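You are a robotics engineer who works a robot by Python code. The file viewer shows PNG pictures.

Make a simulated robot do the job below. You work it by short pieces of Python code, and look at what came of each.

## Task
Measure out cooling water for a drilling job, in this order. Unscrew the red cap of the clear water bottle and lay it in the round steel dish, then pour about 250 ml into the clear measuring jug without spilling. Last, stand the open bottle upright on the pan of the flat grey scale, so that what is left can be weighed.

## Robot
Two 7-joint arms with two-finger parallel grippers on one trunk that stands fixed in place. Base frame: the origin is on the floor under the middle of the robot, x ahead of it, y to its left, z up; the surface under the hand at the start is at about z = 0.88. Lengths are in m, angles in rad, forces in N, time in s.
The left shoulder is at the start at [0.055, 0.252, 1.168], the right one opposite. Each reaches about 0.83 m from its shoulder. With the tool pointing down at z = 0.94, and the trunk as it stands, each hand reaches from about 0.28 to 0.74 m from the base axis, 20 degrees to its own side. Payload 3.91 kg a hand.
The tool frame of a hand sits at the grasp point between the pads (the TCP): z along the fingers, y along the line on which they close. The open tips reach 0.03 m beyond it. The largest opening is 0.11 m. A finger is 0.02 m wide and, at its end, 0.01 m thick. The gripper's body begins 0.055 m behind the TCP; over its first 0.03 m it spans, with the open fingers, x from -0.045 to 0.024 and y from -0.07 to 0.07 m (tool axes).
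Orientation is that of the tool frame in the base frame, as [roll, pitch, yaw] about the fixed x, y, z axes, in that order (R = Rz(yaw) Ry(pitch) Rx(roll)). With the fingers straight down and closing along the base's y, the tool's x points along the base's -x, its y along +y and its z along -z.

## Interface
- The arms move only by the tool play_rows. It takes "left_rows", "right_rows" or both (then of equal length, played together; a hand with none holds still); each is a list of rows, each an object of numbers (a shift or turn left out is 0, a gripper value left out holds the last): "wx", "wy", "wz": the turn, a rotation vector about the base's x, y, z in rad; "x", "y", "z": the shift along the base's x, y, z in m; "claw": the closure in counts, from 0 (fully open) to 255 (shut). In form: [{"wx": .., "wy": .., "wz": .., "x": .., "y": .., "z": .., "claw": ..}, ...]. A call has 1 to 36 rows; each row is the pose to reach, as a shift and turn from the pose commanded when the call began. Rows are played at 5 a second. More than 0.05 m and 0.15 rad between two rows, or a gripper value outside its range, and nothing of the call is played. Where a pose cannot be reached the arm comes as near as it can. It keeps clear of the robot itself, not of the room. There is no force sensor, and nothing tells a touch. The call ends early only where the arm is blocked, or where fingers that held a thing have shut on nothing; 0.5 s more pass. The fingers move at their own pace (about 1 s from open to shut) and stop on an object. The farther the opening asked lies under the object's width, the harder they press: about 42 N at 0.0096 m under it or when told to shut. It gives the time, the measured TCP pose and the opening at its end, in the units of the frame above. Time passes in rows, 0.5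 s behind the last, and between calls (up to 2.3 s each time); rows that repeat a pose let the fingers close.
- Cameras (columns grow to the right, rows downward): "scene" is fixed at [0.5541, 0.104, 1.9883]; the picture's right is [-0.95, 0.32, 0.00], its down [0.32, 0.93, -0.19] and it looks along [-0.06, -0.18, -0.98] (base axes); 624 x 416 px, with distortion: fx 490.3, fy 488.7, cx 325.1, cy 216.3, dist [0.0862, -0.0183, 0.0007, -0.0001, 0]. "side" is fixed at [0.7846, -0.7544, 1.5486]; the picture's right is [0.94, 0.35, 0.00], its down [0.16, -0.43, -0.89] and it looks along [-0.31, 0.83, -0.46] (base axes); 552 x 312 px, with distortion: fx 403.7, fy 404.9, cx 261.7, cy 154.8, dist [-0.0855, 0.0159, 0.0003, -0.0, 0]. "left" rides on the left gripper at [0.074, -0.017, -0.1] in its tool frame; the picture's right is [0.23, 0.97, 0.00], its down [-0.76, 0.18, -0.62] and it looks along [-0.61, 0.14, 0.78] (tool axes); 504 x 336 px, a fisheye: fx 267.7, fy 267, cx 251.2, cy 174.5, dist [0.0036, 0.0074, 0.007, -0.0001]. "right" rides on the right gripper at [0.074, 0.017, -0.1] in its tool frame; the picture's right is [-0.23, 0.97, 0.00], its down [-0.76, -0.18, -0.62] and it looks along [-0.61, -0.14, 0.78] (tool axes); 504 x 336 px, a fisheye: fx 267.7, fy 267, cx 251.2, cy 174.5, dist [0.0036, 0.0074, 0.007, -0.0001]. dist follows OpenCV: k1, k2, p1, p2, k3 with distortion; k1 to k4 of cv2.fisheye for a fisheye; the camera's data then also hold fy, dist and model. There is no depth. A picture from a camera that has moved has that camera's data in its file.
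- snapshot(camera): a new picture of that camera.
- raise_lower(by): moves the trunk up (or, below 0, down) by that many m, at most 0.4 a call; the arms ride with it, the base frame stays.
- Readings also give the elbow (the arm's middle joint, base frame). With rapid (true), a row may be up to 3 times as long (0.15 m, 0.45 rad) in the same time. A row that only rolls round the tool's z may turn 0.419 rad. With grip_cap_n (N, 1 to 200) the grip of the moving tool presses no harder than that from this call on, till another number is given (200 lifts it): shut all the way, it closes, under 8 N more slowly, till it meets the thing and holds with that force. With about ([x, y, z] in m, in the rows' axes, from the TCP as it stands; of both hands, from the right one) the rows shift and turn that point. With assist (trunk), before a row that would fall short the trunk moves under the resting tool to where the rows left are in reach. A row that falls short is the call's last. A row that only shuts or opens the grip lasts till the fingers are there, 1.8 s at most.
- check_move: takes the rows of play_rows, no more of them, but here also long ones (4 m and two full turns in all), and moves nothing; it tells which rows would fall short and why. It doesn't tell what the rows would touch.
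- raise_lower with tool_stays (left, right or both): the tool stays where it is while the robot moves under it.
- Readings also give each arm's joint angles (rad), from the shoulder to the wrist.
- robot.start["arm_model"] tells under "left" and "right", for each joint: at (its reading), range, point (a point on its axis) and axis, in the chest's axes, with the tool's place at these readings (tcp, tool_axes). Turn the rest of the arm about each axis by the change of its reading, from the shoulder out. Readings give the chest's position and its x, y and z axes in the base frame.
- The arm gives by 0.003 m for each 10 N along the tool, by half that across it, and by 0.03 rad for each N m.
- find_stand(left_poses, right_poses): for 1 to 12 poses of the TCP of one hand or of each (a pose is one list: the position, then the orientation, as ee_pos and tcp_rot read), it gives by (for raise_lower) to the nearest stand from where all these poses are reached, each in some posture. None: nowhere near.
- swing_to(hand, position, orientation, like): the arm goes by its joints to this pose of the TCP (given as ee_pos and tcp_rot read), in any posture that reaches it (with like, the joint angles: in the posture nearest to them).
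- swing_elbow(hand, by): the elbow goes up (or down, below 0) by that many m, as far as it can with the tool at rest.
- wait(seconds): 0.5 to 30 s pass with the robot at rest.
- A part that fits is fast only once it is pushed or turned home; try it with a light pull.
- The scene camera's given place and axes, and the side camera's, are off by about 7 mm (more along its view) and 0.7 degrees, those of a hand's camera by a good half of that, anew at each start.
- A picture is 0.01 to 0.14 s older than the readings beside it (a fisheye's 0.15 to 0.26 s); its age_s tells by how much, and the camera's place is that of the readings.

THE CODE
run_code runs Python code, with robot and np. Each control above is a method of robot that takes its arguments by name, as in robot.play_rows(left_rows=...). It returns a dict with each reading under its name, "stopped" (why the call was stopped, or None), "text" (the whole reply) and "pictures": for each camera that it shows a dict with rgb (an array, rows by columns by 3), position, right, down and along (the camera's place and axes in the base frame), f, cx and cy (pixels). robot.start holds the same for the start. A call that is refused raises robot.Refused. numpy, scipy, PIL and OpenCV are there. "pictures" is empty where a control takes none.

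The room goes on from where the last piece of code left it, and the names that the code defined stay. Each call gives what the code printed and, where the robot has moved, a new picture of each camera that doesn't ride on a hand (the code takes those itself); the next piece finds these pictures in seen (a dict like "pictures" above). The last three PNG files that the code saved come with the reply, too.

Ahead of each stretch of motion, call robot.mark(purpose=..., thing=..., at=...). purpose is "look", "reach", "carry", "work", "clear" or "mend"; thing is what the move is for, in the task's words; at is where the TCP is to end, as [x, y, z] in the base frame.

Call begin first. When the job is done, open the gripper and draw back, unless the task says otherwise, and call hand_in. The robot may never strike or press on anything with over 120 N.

Request:
begin()

```text
The code runs in /workdir/runs/start0.
t: 0.0
left_ee_pos: [0.3766, 0.2143, 1.2963]
left_tcp_rot: [3.14, 0.0, -3.141]
left_grip_width: 0.1103
left_joint angles: [2.676, 0.752, -1.452, 1.768, -0.904, 2.007, -1.941]
left_elbow: [0.2568, 0.4572, 1.3383]
right_ee_pos: [0.408, -0.1426, 1.3373]
right_tcp_rot: [3.141, 0.001, 3.142]
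right_grip_width: 0.1102
right_joint angles: [2.733, 0.483, -1.504, 1.468, -0.899, 2.011, -1.977]
right_elbow: [0.2804, -0.3833, 1.3779]
trunk travel left (down, up): [-0.429, 0.085]
chest position: [0.0359, -0.0001, 1.1766]
chest axes: [[0.9165, -0.0002, -0.4001], [0.0002, 1.0, 0.0], [0.4001, -0.0001, 0.9165]]
at 0 s; pictures: scene, side
```

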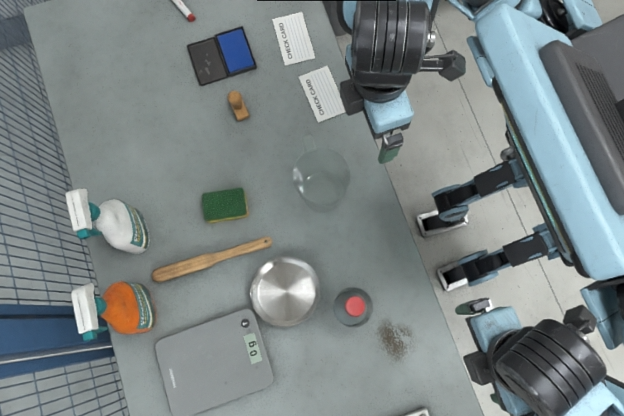

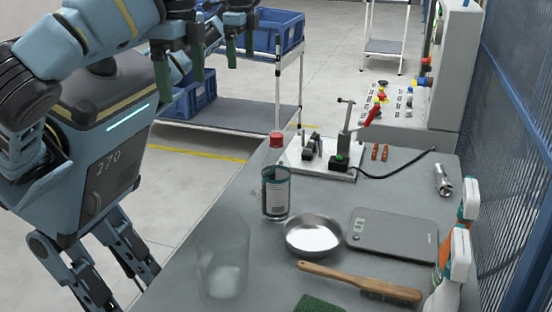

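```python
import cv2, json
from PIL import Image
print(robot.start.keys())
for k,v in robot.start.items():
    if k not in('pictures',): print(k, v)
P=robot.start['pictures']
for k,v in P.items():
    print(k,{a:(b if a!='rgb' else b.shape) for a,b in v.items()})
def save(p,name,s=2,box=None):
    im=Image.fromarray(p['rgb'] if isinstance(p,dict) else p)
    if box: im=im.crop(box)
    im=im.resize((int(im.width*s),int(im.height*s)),Image.LANCZOS); im.save(name)
save(P['scene'],'a.png',5,(230,120,430,360))
save(P['side'],'b.png',6,(170,110,360,312))
```

```text
dict_keys(['stopped', 'text', 't', 'left_ee_pos', 'left_tcp_rot', 'left_grip_width', 'left_joint angles', 'left_elbow', 'right_ee_pos', 'right_tcp_rot', 'right_grip_width', 'right_joint angles', 'right_elbow', 'trunk travel left (down, up)', 'chest position', 'chest axes', 'pictures', 'arm_model'])
stopped None
text t: 0.0
left_ee_pos: [0.3766, 0.2143, 1.2963]
left_tcp_rot: [3.14, 0.0, -3.141]
left_grip_width: 0.1103
left_joint angles: [2.676, 0.752, -1.452, 1.768, -0.904, 2.007, -1.941]
left_elbow: [0.2568, 0.4572, 1.3383]
right_ee_pos: [0.408, -0.1426, 1.3373]
right_tcp_rot: [3.141, 0.001, 3.142]
right_grip_width: 0.1102
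right_joint angles: [2.733, 0.483, -1.504, 1.468, -0.899, 2.011, -1.977]
right_elbow: [0.2804, -0.3833, 1.3779]
trunk travel left (down, up): [-0.429, 0.085]
chest position: [0.0359, -0.0001, 1.1766]
chest axes: [[0.9165, -0.0002, -0.4001], [0.0002, 1.0, 0.0], [0.4001, -0.0001, 0.9165]]
t 0.0
left_ee_pos [0.3766, 0.2143, 1.2963]
left_tcp_rot [3.14, 0.0, -3.141]
left_grip_width 0.1103
left_joint angles [2.676, 0.752, -1.452, 1.768, -0.904, 2.007, -1.941]
left_elbow [0.2568, 0.4572, 1.3383]
right_ee_pos [0.408, -0.1426, 1.3373]
right_tcp_rot [3.141, 0.001, 3.142]
right_grip_width 0.1102
right_joint angles [2.733, 0.483, -1.504, 1.468, -0.899, 2.011, -1.977]
right_elbow [0.2804, -0.3833, 1.3779]
trunk travel left (down, up) [-0.429, 0.085]
chest position [0.0359, -0.0001, 1.1766]
chest axes [[0.9165, -0.0002, -0.4001], [0.0002, 1.0, 0.0], [0.4001, -0.0001, 0.9165]]
arm_model {'left': {'at': [2.67542, 0.75259, -1.45159, 1.76819, -0.90408, 2.00765, -1.94063], 'range': [[-1.15192, 2.96706], [-0.40143, 2.56563], [-2.56563, 2.56563], [0.03491, 2.51327], [-2.86234, 2.86234], [-2.00713, 2.00713], [-3.00197, 3.00197]], 'point': [[0.02, 0.182, 0.0], [0.02, 0.252, 0.0], [0.0528, 0.3202, 0.0651], [0.1351, 0.4577, 0.2368], [0.1588, 0.3905, 0.3109], [0.1861, 0.2141, 0.4193], [0.2081, 0.2141, 0.3689]], 'axis': [[0.0, -1.0, 0.0], [-0.8933, 0.0, 0.4494], [-0.3281, -0.6835, -0.6521], [0.9235, -0.0868, -0.3736], [-0.1306, 0.8447, -0.5191], [0.8545, 0.3613, 0.3731], [-0.4003, 0.0004, 0.9164]], 'slides': [False, False, False, False, False, False, False], 'tcp': [0.2621, 0.214, 0.2452], 'tool_axes': [[-0.9164, 0.0001, -0.4003], [0.0002, 1.0, -0.0004], [0.4003, -0.0004, -0.9164]]}, 'right': {'at': [2.73353, 0.48311, -1.5043, 1.46747, -0.89884, 2.00992, -1.97816], 'range': [[-1.15192, 2.96706], [-0.40143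, 2.56563], [-2.56563, 2.56563], [0.03491, 2.51327], [-2.86234, 2.86234], [-2.00713, 2.00713], [-3.00197, 3.00197]], 'point': [[0.02, -0.182, 0.0], [0.02, -0.252, 0.0], [0.0551, -0.2984, 0.0812], [0.1407, -0.3801, 0.2841], [0.1664, -0.315, 0.3593], [0.1995, -0.1414, 0.4707], [0.2215, -0.1414, 0.4203]], 'axis': [[0.0, -1.0, 0.0], [0.9179, 0.0, -0.3969], [0.3514, -0.4646, 0.8128], [-0.9281, -0.0588, 0.3677], [0.1586, 0.831, 0.5332], [-0.8414, 0.3963, -0.3674], [0.4002, 0.0, -0.9164]], 'slides': [False, False, False, False, False, False, False], 'tcp': [0.2755, -0.1414, 0.2966], 'tool_axes': [[-0.9164, 0.0002, -0.4002], [0.0002, 1.0, 0.0001], [0.4002, 0.0, -0.9164]]}}
scene {'position': array([0.5541, 0.104 , 1.9883]), 'right': array([-0.9467,  0.322 ,  0.    ]), 'down': array([ 0.3161,  0.9295, -0.1898]), 'along': array([-0.0611, -0.1797, -0.9818]), 'f': 490.3, 'cx': 325.1, 'cy': 216.3, 'fy': 488.7, 'dist': array([ 0.0862, -0.0183,  0.0007, -0.0001,  0.    ]), 'model': 'radial', 'age_s': 0.094, 'rgb': (416, 624, 3)}
right {'position': array([ 0.3346, -0.125 ,  1.4388]), 'right': array([ 0.2262,  0.974 , -0.0013]), 'down': array([ 0.7612, -0.176 ,  0.6241]), 'along': array([ 0.6077, -0.1421, -0.7813]), 'f': 267.7, 'cx': 251.2, 'cy': 174.5, 'fy': 267.0, 'dist': array([ 0.0036,  0.0074,  0.007 , -0.0001]), 'model': 'fisheye', 'age_s': 0.224, 'rgb': (336, 504, 3)}
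left {'position': array([0.3021, 0.1967, 1.3967]), 'right': array([-0.2262,  0.9741, -0.0011]), 'down': array([0.7611, 0.1774, 0.624 ]), 'along': array([ 0.608 ,  0.1403, -0.7815]), 'f': 267.7, 'cx': 251.2, 'cy': 174.5, 'fy': 267.0, 'dist': array([ 0.0036,  0.0074,  0.007 , -0.0001]), 'model': 'fisheye', 'age_s': 0.211, 'rgb': (336, 504, 3)}
side {'position': array([ 0.7846, -0.7544,  1.5486]), 'right': array([0.9367, 0.35  , 0.    ]), 'down': array([ 0.1622, -0.4341, -0.8861]), 'along': array([-0.3102,  0.8301, -0.4634]), 'f': 403.7, 'cx': 261.7, 'cy': 154.8, 'fy': 404.9, 'dist': array([-0.0855,  0.0159,  0.0003, -0.    ,  0.    ]), 'model': 'radial', 'age_s': 0.083, 'rgb': (312, 552, 3)}
at 0 s; pictures: a.png, b.png
```

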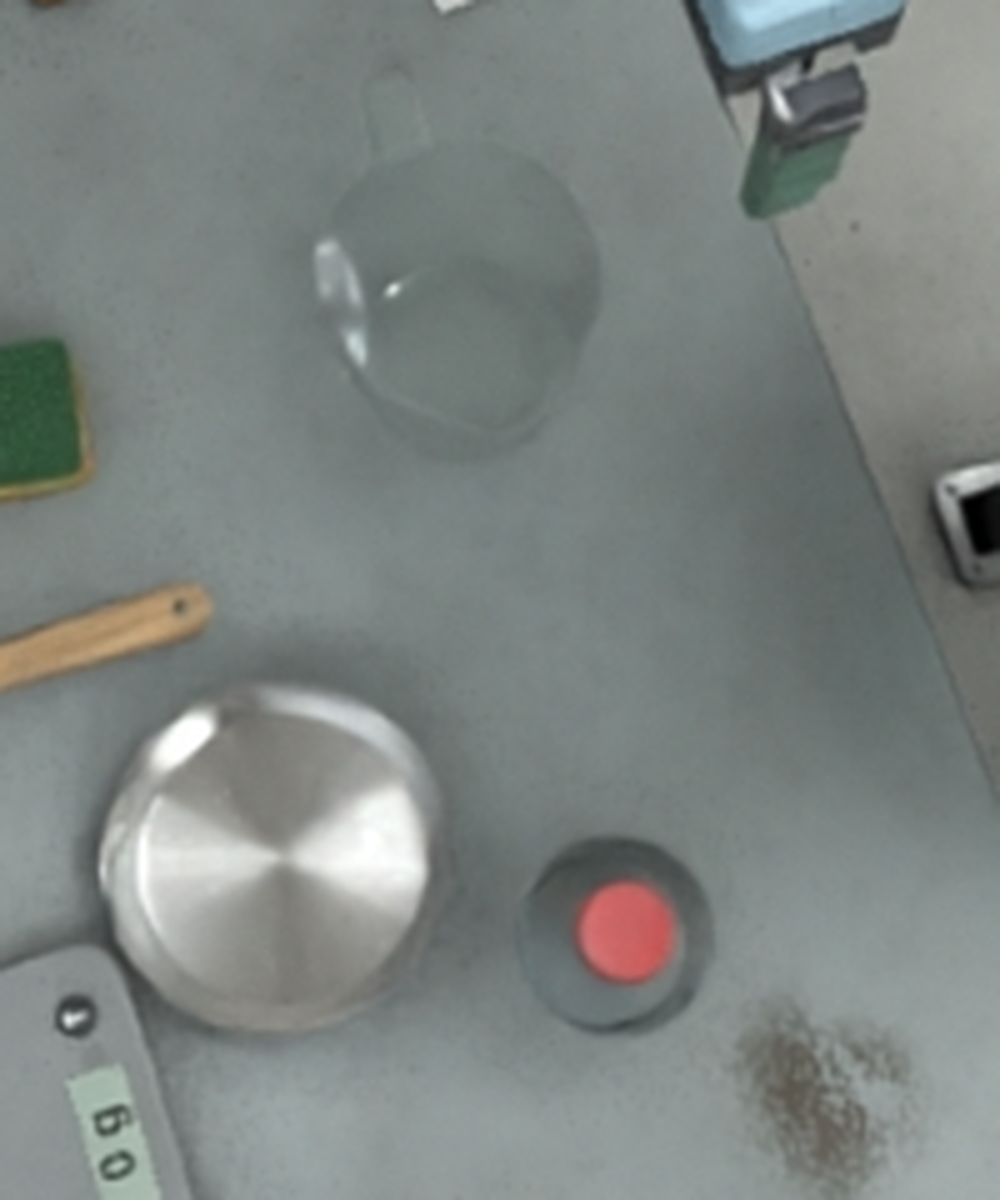

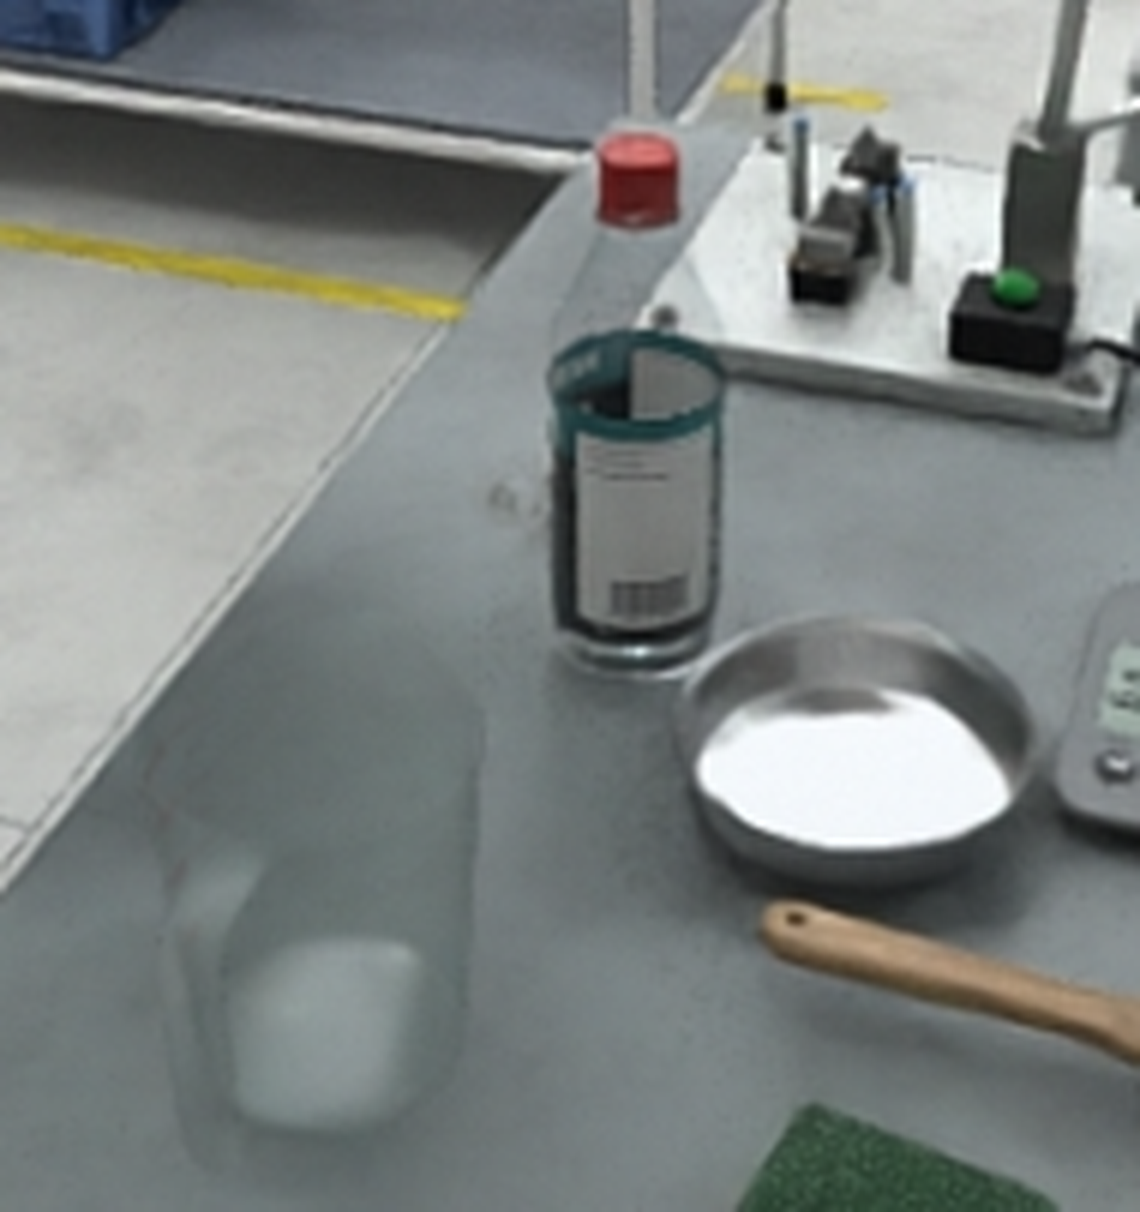

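```python
save(P['left'],'a.png',2.5)
save(P['right'],'b.png',2.5)
save(P['side'],'c.png',2.5)
```

```text
at 0 s; pictures: a.png, b.png, c.png
```

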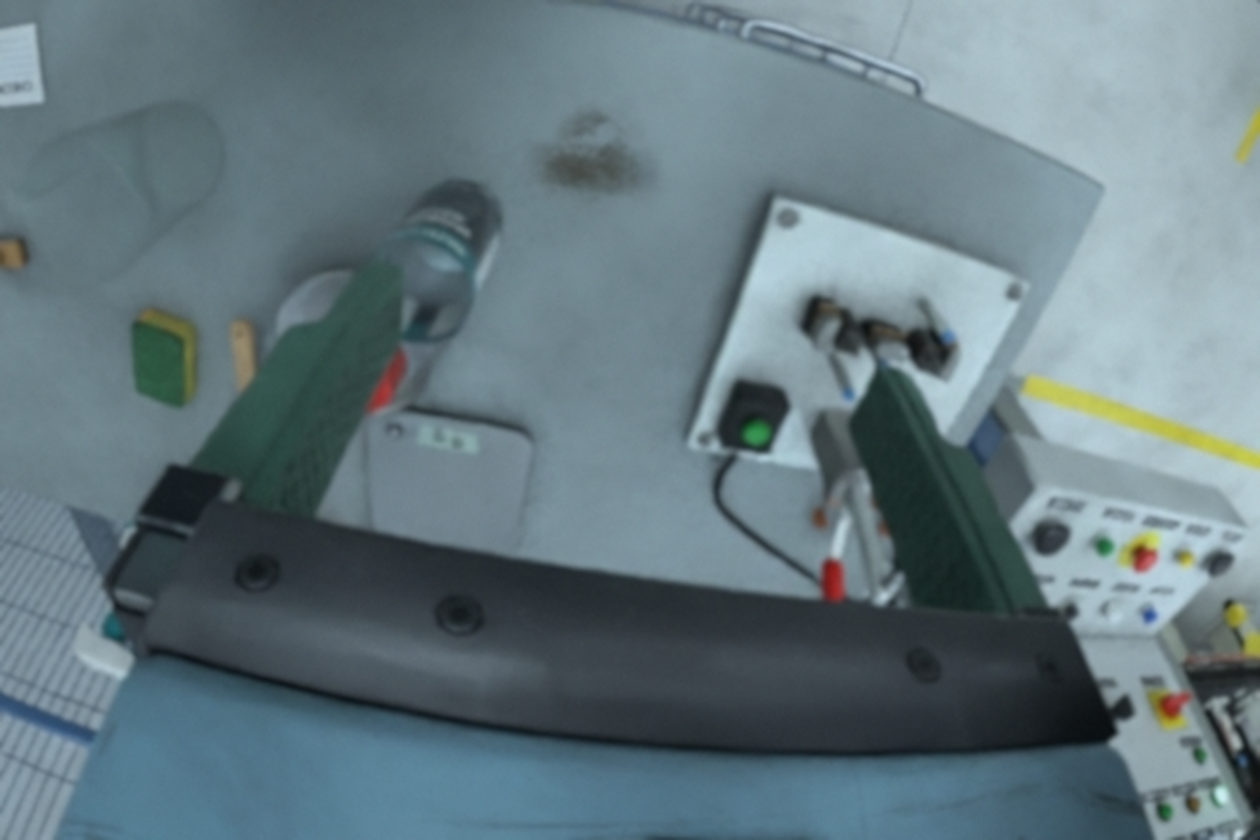

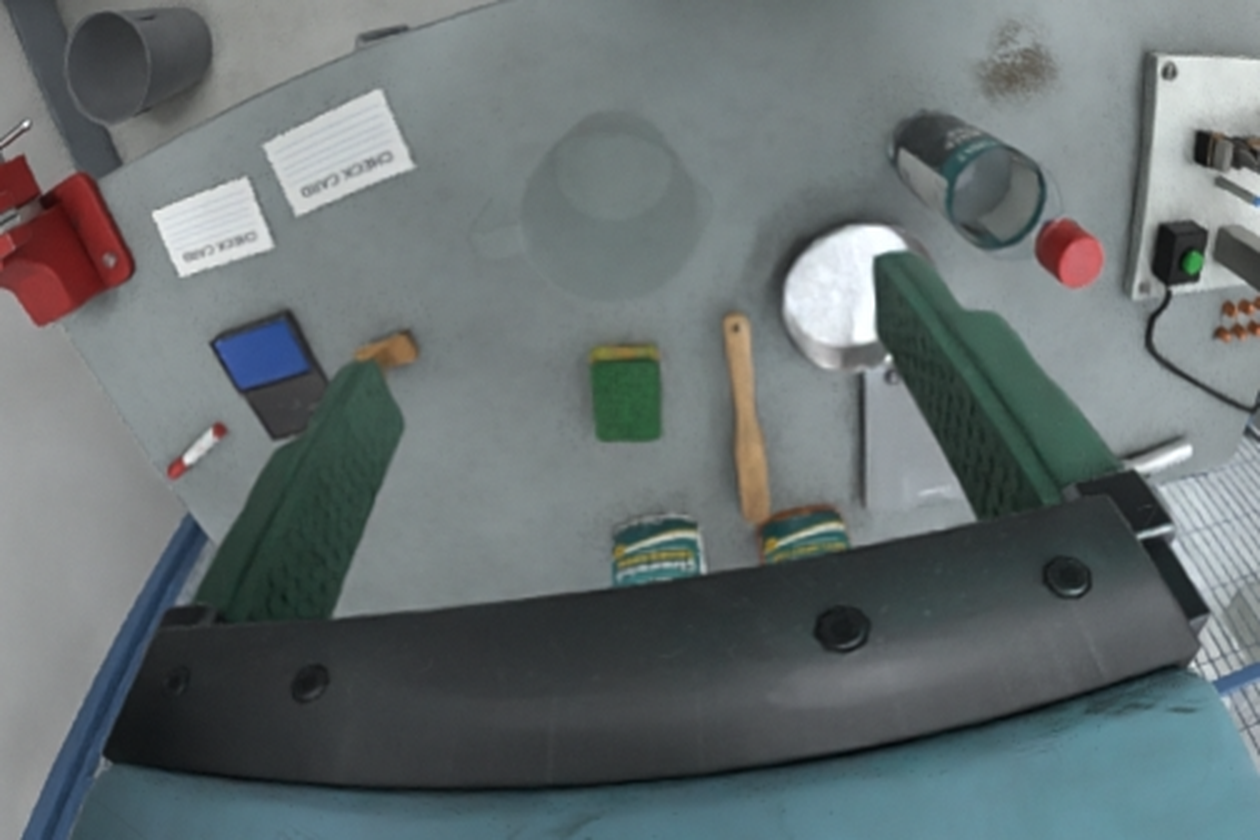

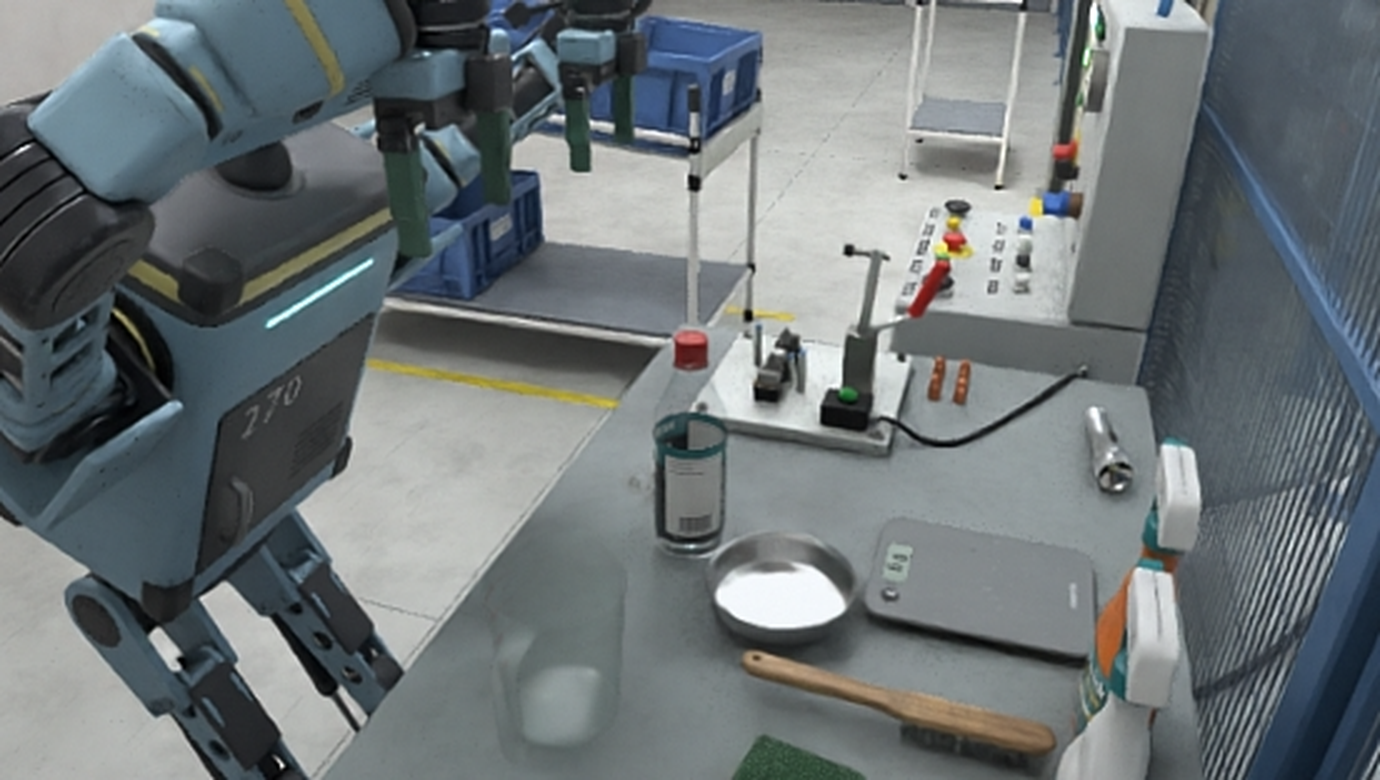

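```python
from scipy.spatial.transform import Rotation as Rot
from scipy.optimize import least_squares
def camR(c): return np.array([c['right'],c['down'],c['along']])
def proj(c,X):
    X=np.atleast_2d(np.array(X,float)); q=(X-c['position'])@camR(c).T
    d=c['dist']
    if c['model']=='fisheye':
        r=np.hypot(q[:,0],q[:,1]); th=np.arctan2(r,q[:,2])
        td=th*(1+d[0]*th**2+d[1]*th**4+d[2]*th**6+d[3]*th**8)
        x=q[:,0]/np.maximum(r,1e-9)*td; y=q[:,1]/np.maximum(r,1e-9)*td
    else:
        a=q[:,0]/q[:,2]; b=q[:,1]/q[:,2]; r2=a*a+b*b
        k=1+d[0]*r2+d[1]*r2**2+d[4]*r2**3
        x=a*k+2*d[2]*a*b+d[3]*(r2+2*a*a); y=b*k+d[2]*(r2+2*b*b)+2*d[3]*a*b
    return np.c_[c['f']*x+c['cx'],c['fy']*y+c['cy']]
def ray(c,uv):
    K=np.array([[c['f'],0,c['cx']],[0,c['fy'],c['cy']],[0,0,1]])
    p=np.array(uv,float).reshape(1,1,2)
    if c['model']=='fisheye': n=cv2.fisheye.undistortPoints(p,K,np.array(c['dist'],float))[0,0]
    else: n=cv2.undistortPoints(p,K,np.array(c['dist'],float))[0,0]
    v=np.array([n[0],n[1],1])@camR(c); return v/np.linalg.norm(v)
def onz(c,uv,z):
    v=ray(c,uv); return c['position']+v*(z-c['position'][2])/v[2]
def tri(obs):
    A=np.zeros((3,3));b=np.zeros(3)
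    for c,uv in obs:
        v=ray(c,uv);M=np.eye(3)-np.outer(v,v);A+=M;b+=M@c['position']
    X=np.linalg.solve(A,b)
    return X,[np.round(proj(c,X)[0]-uv,1) for c,uv in obs]
r1=robot.snapshot(camera='side'); r2=robot.snapshot(camera='side')
print(r1['text']); print(r2.get('t'))
a=r1['pictures']['side']['rgb'].astype(float);b=r2['pictures']['side']['rgb'].astype(float)
print(np.std(a-b), np.std(a-P['side']['rgb']))
```

```text
taken
None
2.809875165246097 3.8078621278029012
at 0 s; pictures: none, as the robot has not moved
```

```python
import time
def avg(cam,n=12):
    acc=None
    for i in range(n):
        p=robot.snapshot(camera=cam)['pictures'][cam]
        acc=p['rgb'].astype(float) if acc is None else acc+p['rgb']
    p=dict(p); p['f32']=acc/n; p['rgb']=np.clip(acc/n+.5,0,255).astype(np.uint8); return p
t0=time.time()
A={c:avg(c,12) for c in ['scene','side','left','right']}
print(time.time()-t0)
def crop(p,box,s,name=None,lo=None,hi=None,grid=10,pts=None):
    x0,y0,x1,y1=box
    im=p.get('f32',p['rgb']).astype(np.float32)[y0:y1,x0:x1]
    im=cv2.resize(im,None,fx=s,fy=s,interpolation=cv2.INTER_CUBIC)
    if lo is not None: im=(im-lo)/(hi-lo)*255
    im=np.ascontiguousarray(np.clip(im,0,255).astype(np.uint8))
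    if grid:
        for x in range((x0//grid+1)*grid,x1,grid):
            X=int((x-x0+.5)*s); cv2.line(im,(X,0),(X,8),(255,255,0),1); cv2.putText(im,str(x),(X-12,20),0,0.4,(255,255,0),1)
        for y in range((y0//grid+1)*grid,y1,grid):
            Y=int((y-y0+.5)*s); cv2.line(im,(0,Y),(8,Y),(255,255,0),1); cv2.putText(im,str(y),(10,Y+4),0,0.4,(255,255,0),1)
    if pts is not None:
        for u,v in pts:
            cv2.circle(im,(int((u-x0+.5)*s),int((v-y0+.5)*s)),1,(255,0,255),-1)
    if name: Image.fromarray(im).save(name)
    return im
crop(A['side'],(180,190,280,312),8,'a.png',70,160)
crop(A['right'],(175,30,305,135),8,'b.png',90,170)
crop(A['scene'],(275,125,370,225),9,'c.png',90,170)
```

```text
123.02671146392822
at 0 s; pictures: a.png, b.png, c.png
```

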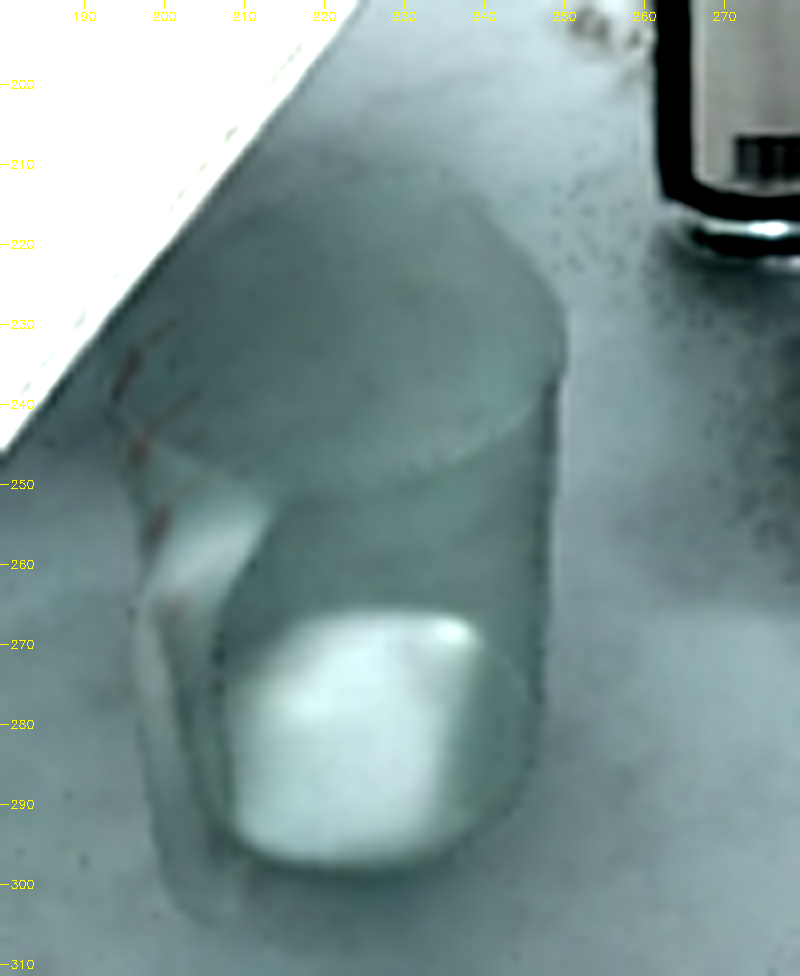

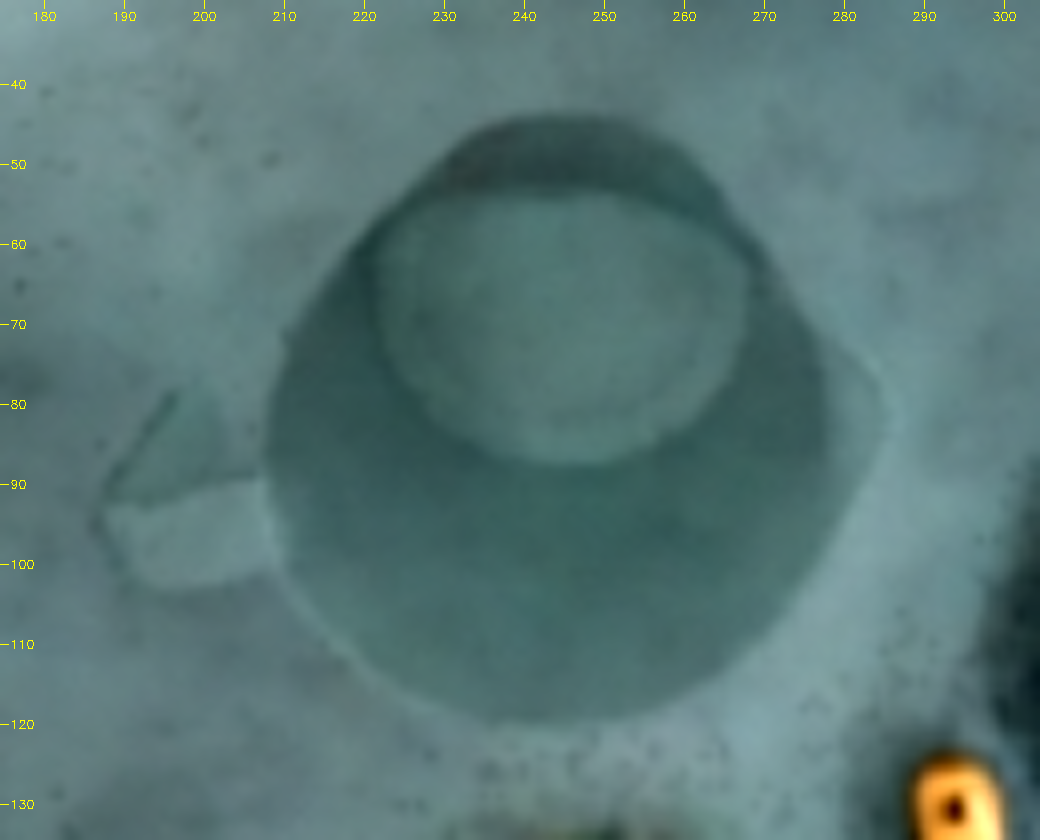

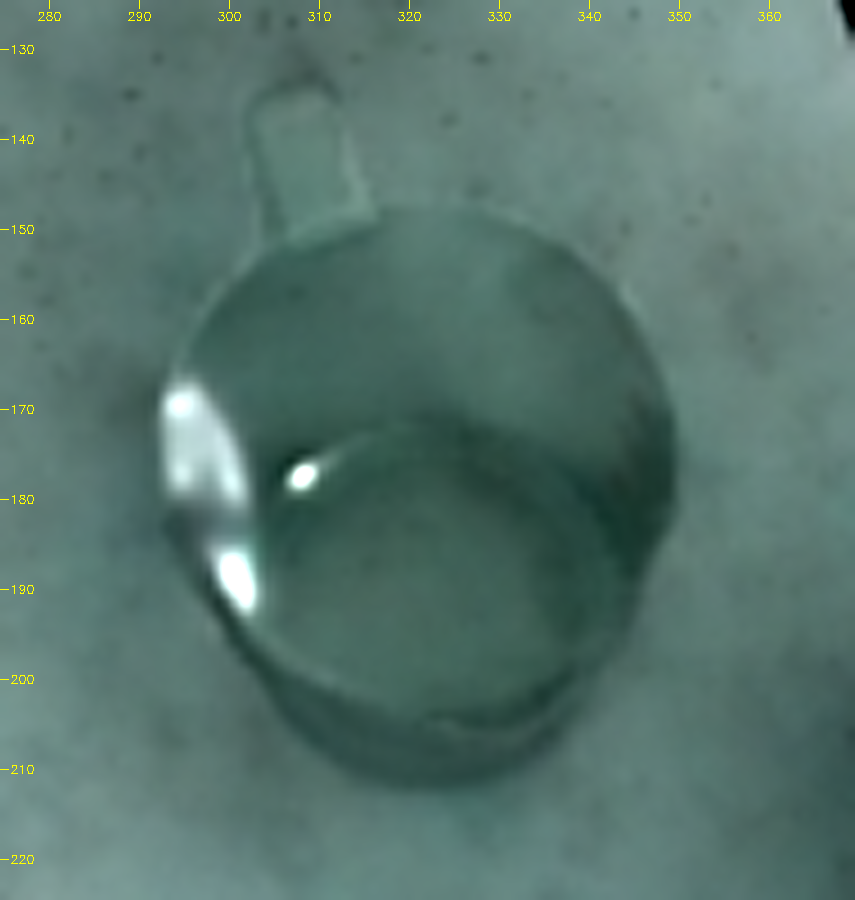

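```python
crop(A['side'],(240,115,450,312),6,'a.png')
crop(A['right'],(270,0,504,160),5,'b.png')
crop(A['scene'],(140,170,430,416),4,'c.png')
```

```text
at 0 s; pictures: a.png, b.png, c.png
```

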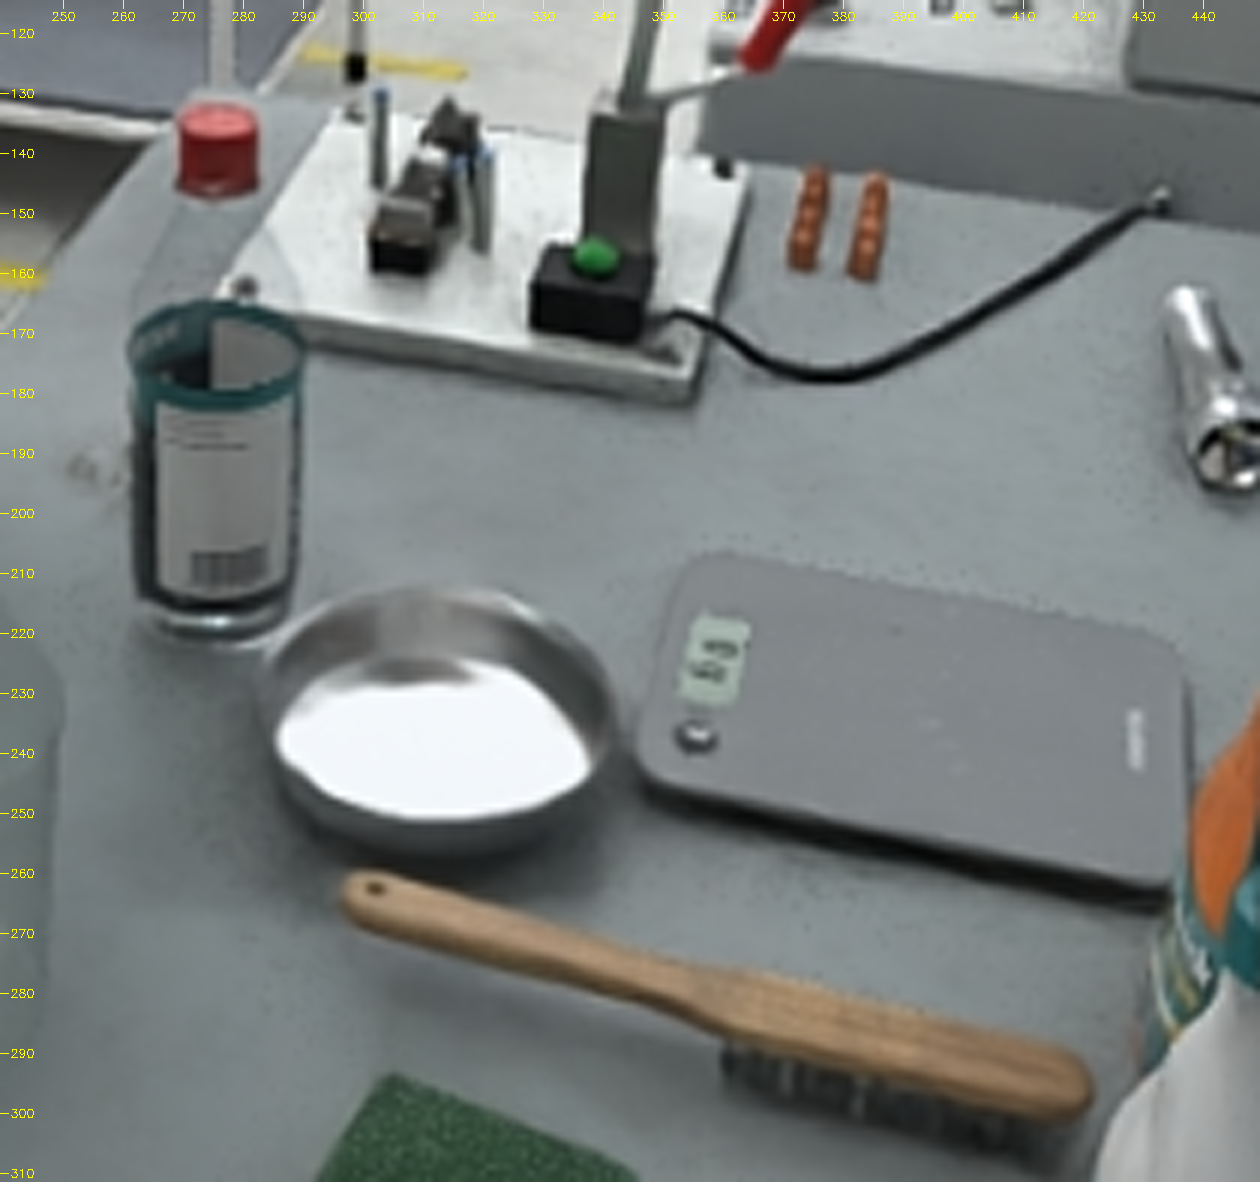

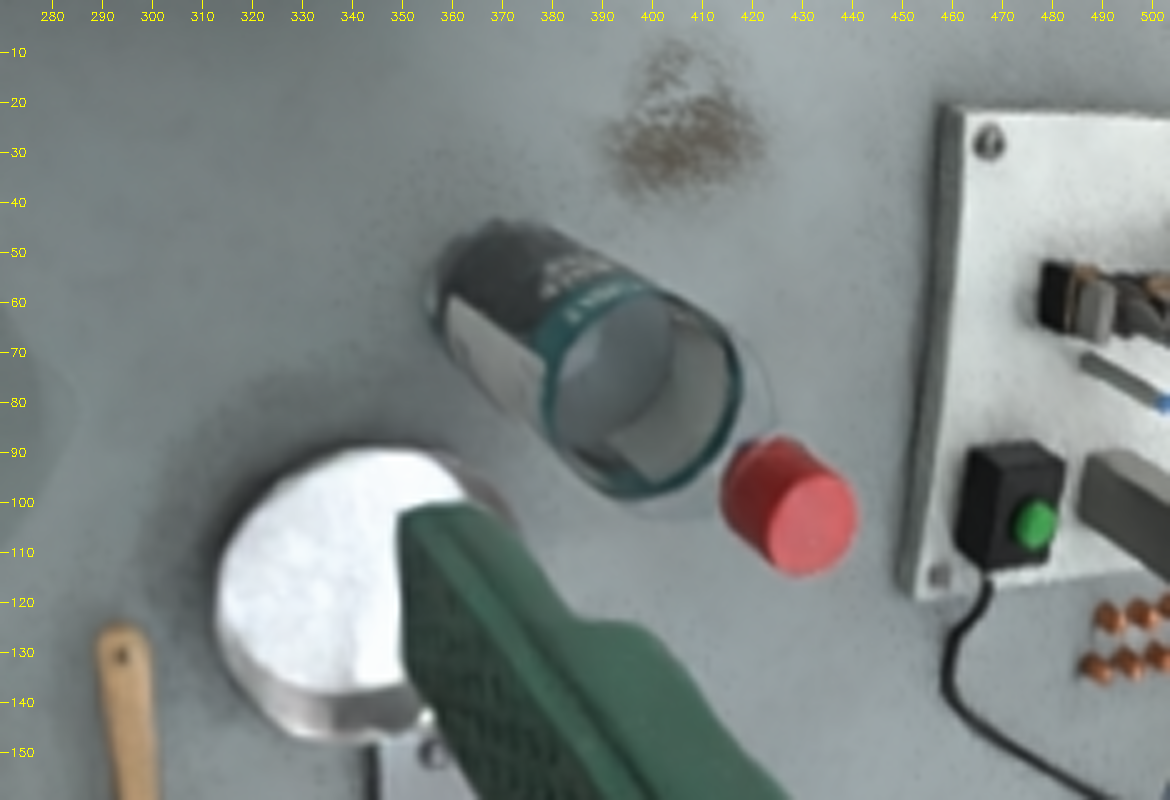

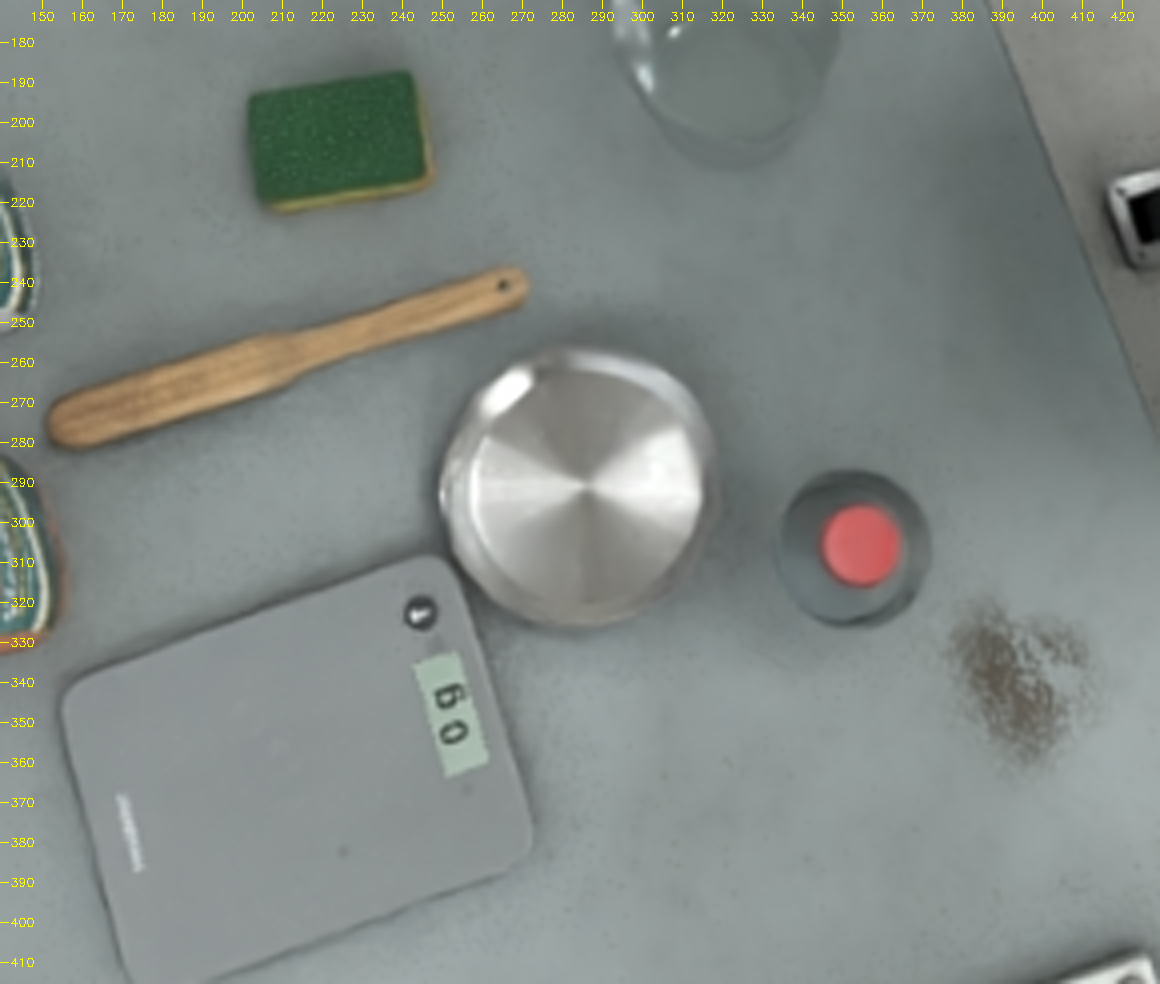

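```python
crop(A['left'],(0,0,430,240),3,'a.png',grid=20)
crop(A['right'],(40,20,320,230),4,'b.png')
crop(A['scene'],(160,0,420,180),5,'c.png')
```

```text
at 0 s; pictures: a.png, b.png, c.png
```

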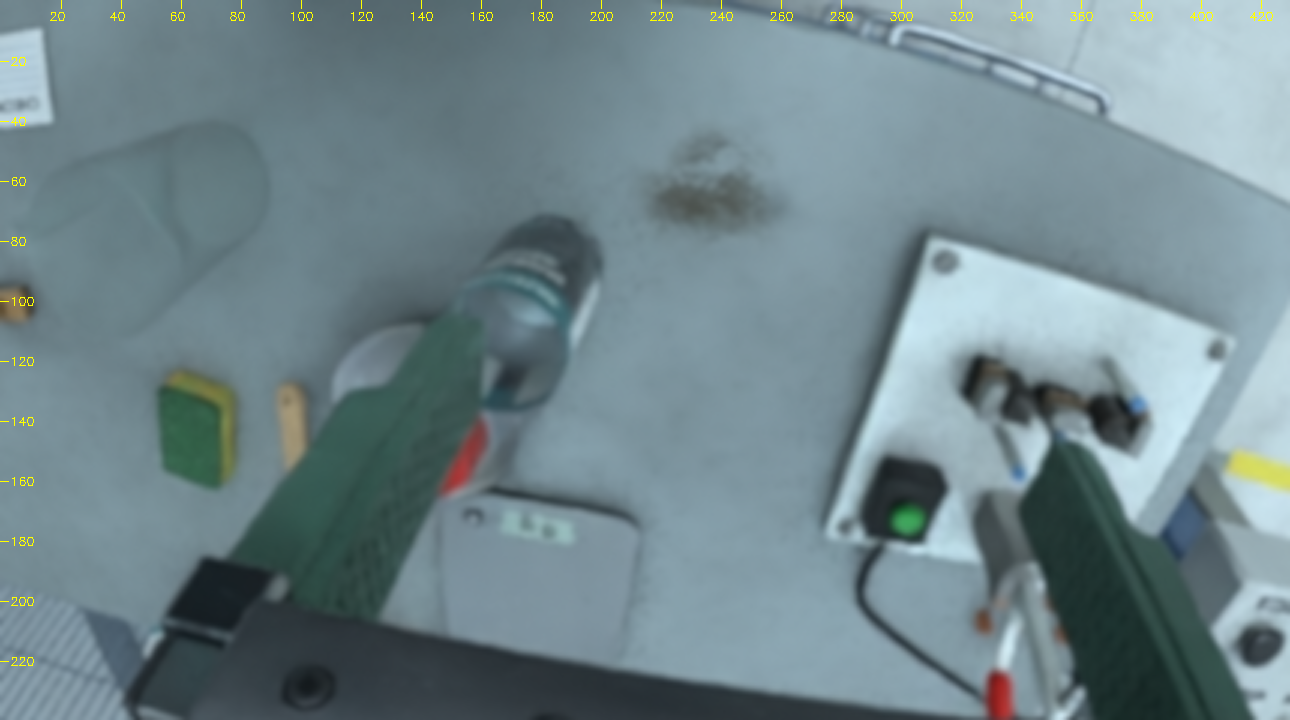

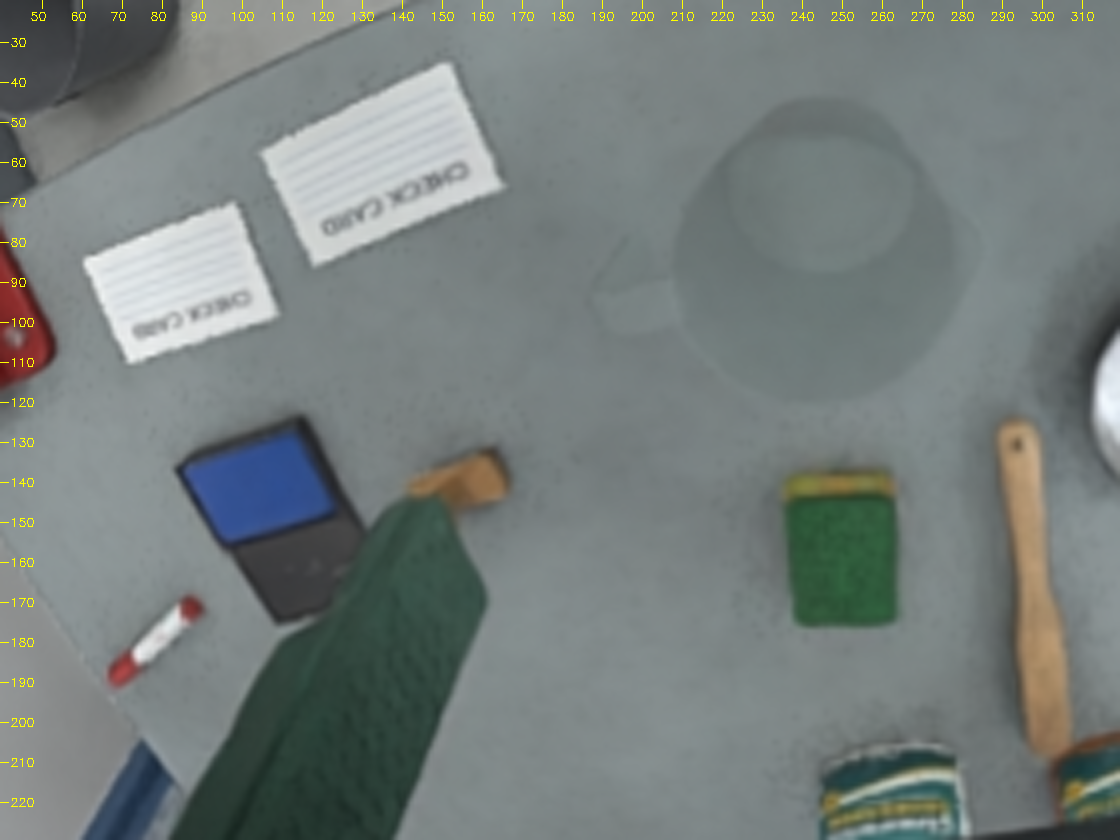

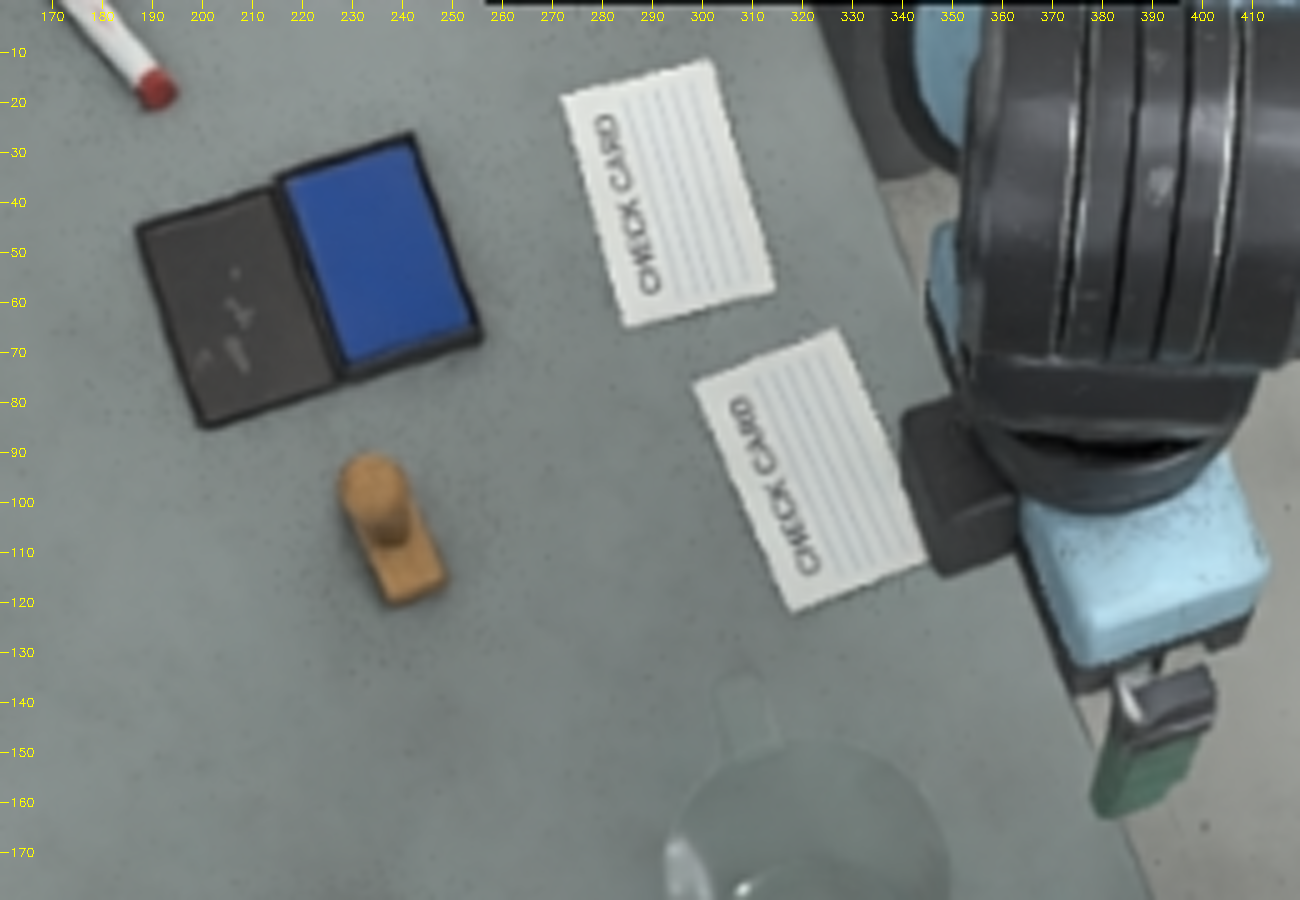

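```python
crop(A['side'],(140,10,270,115),9,'a.png')
crop(A['left'],(0,20,230,190),5,'b.png',60,170)
crop(A['side'],(250,125,300,230),11,'c.png',60,200,grid=5)
```

```text
at 0 s; pictures: a.png, b.png, c.png
```

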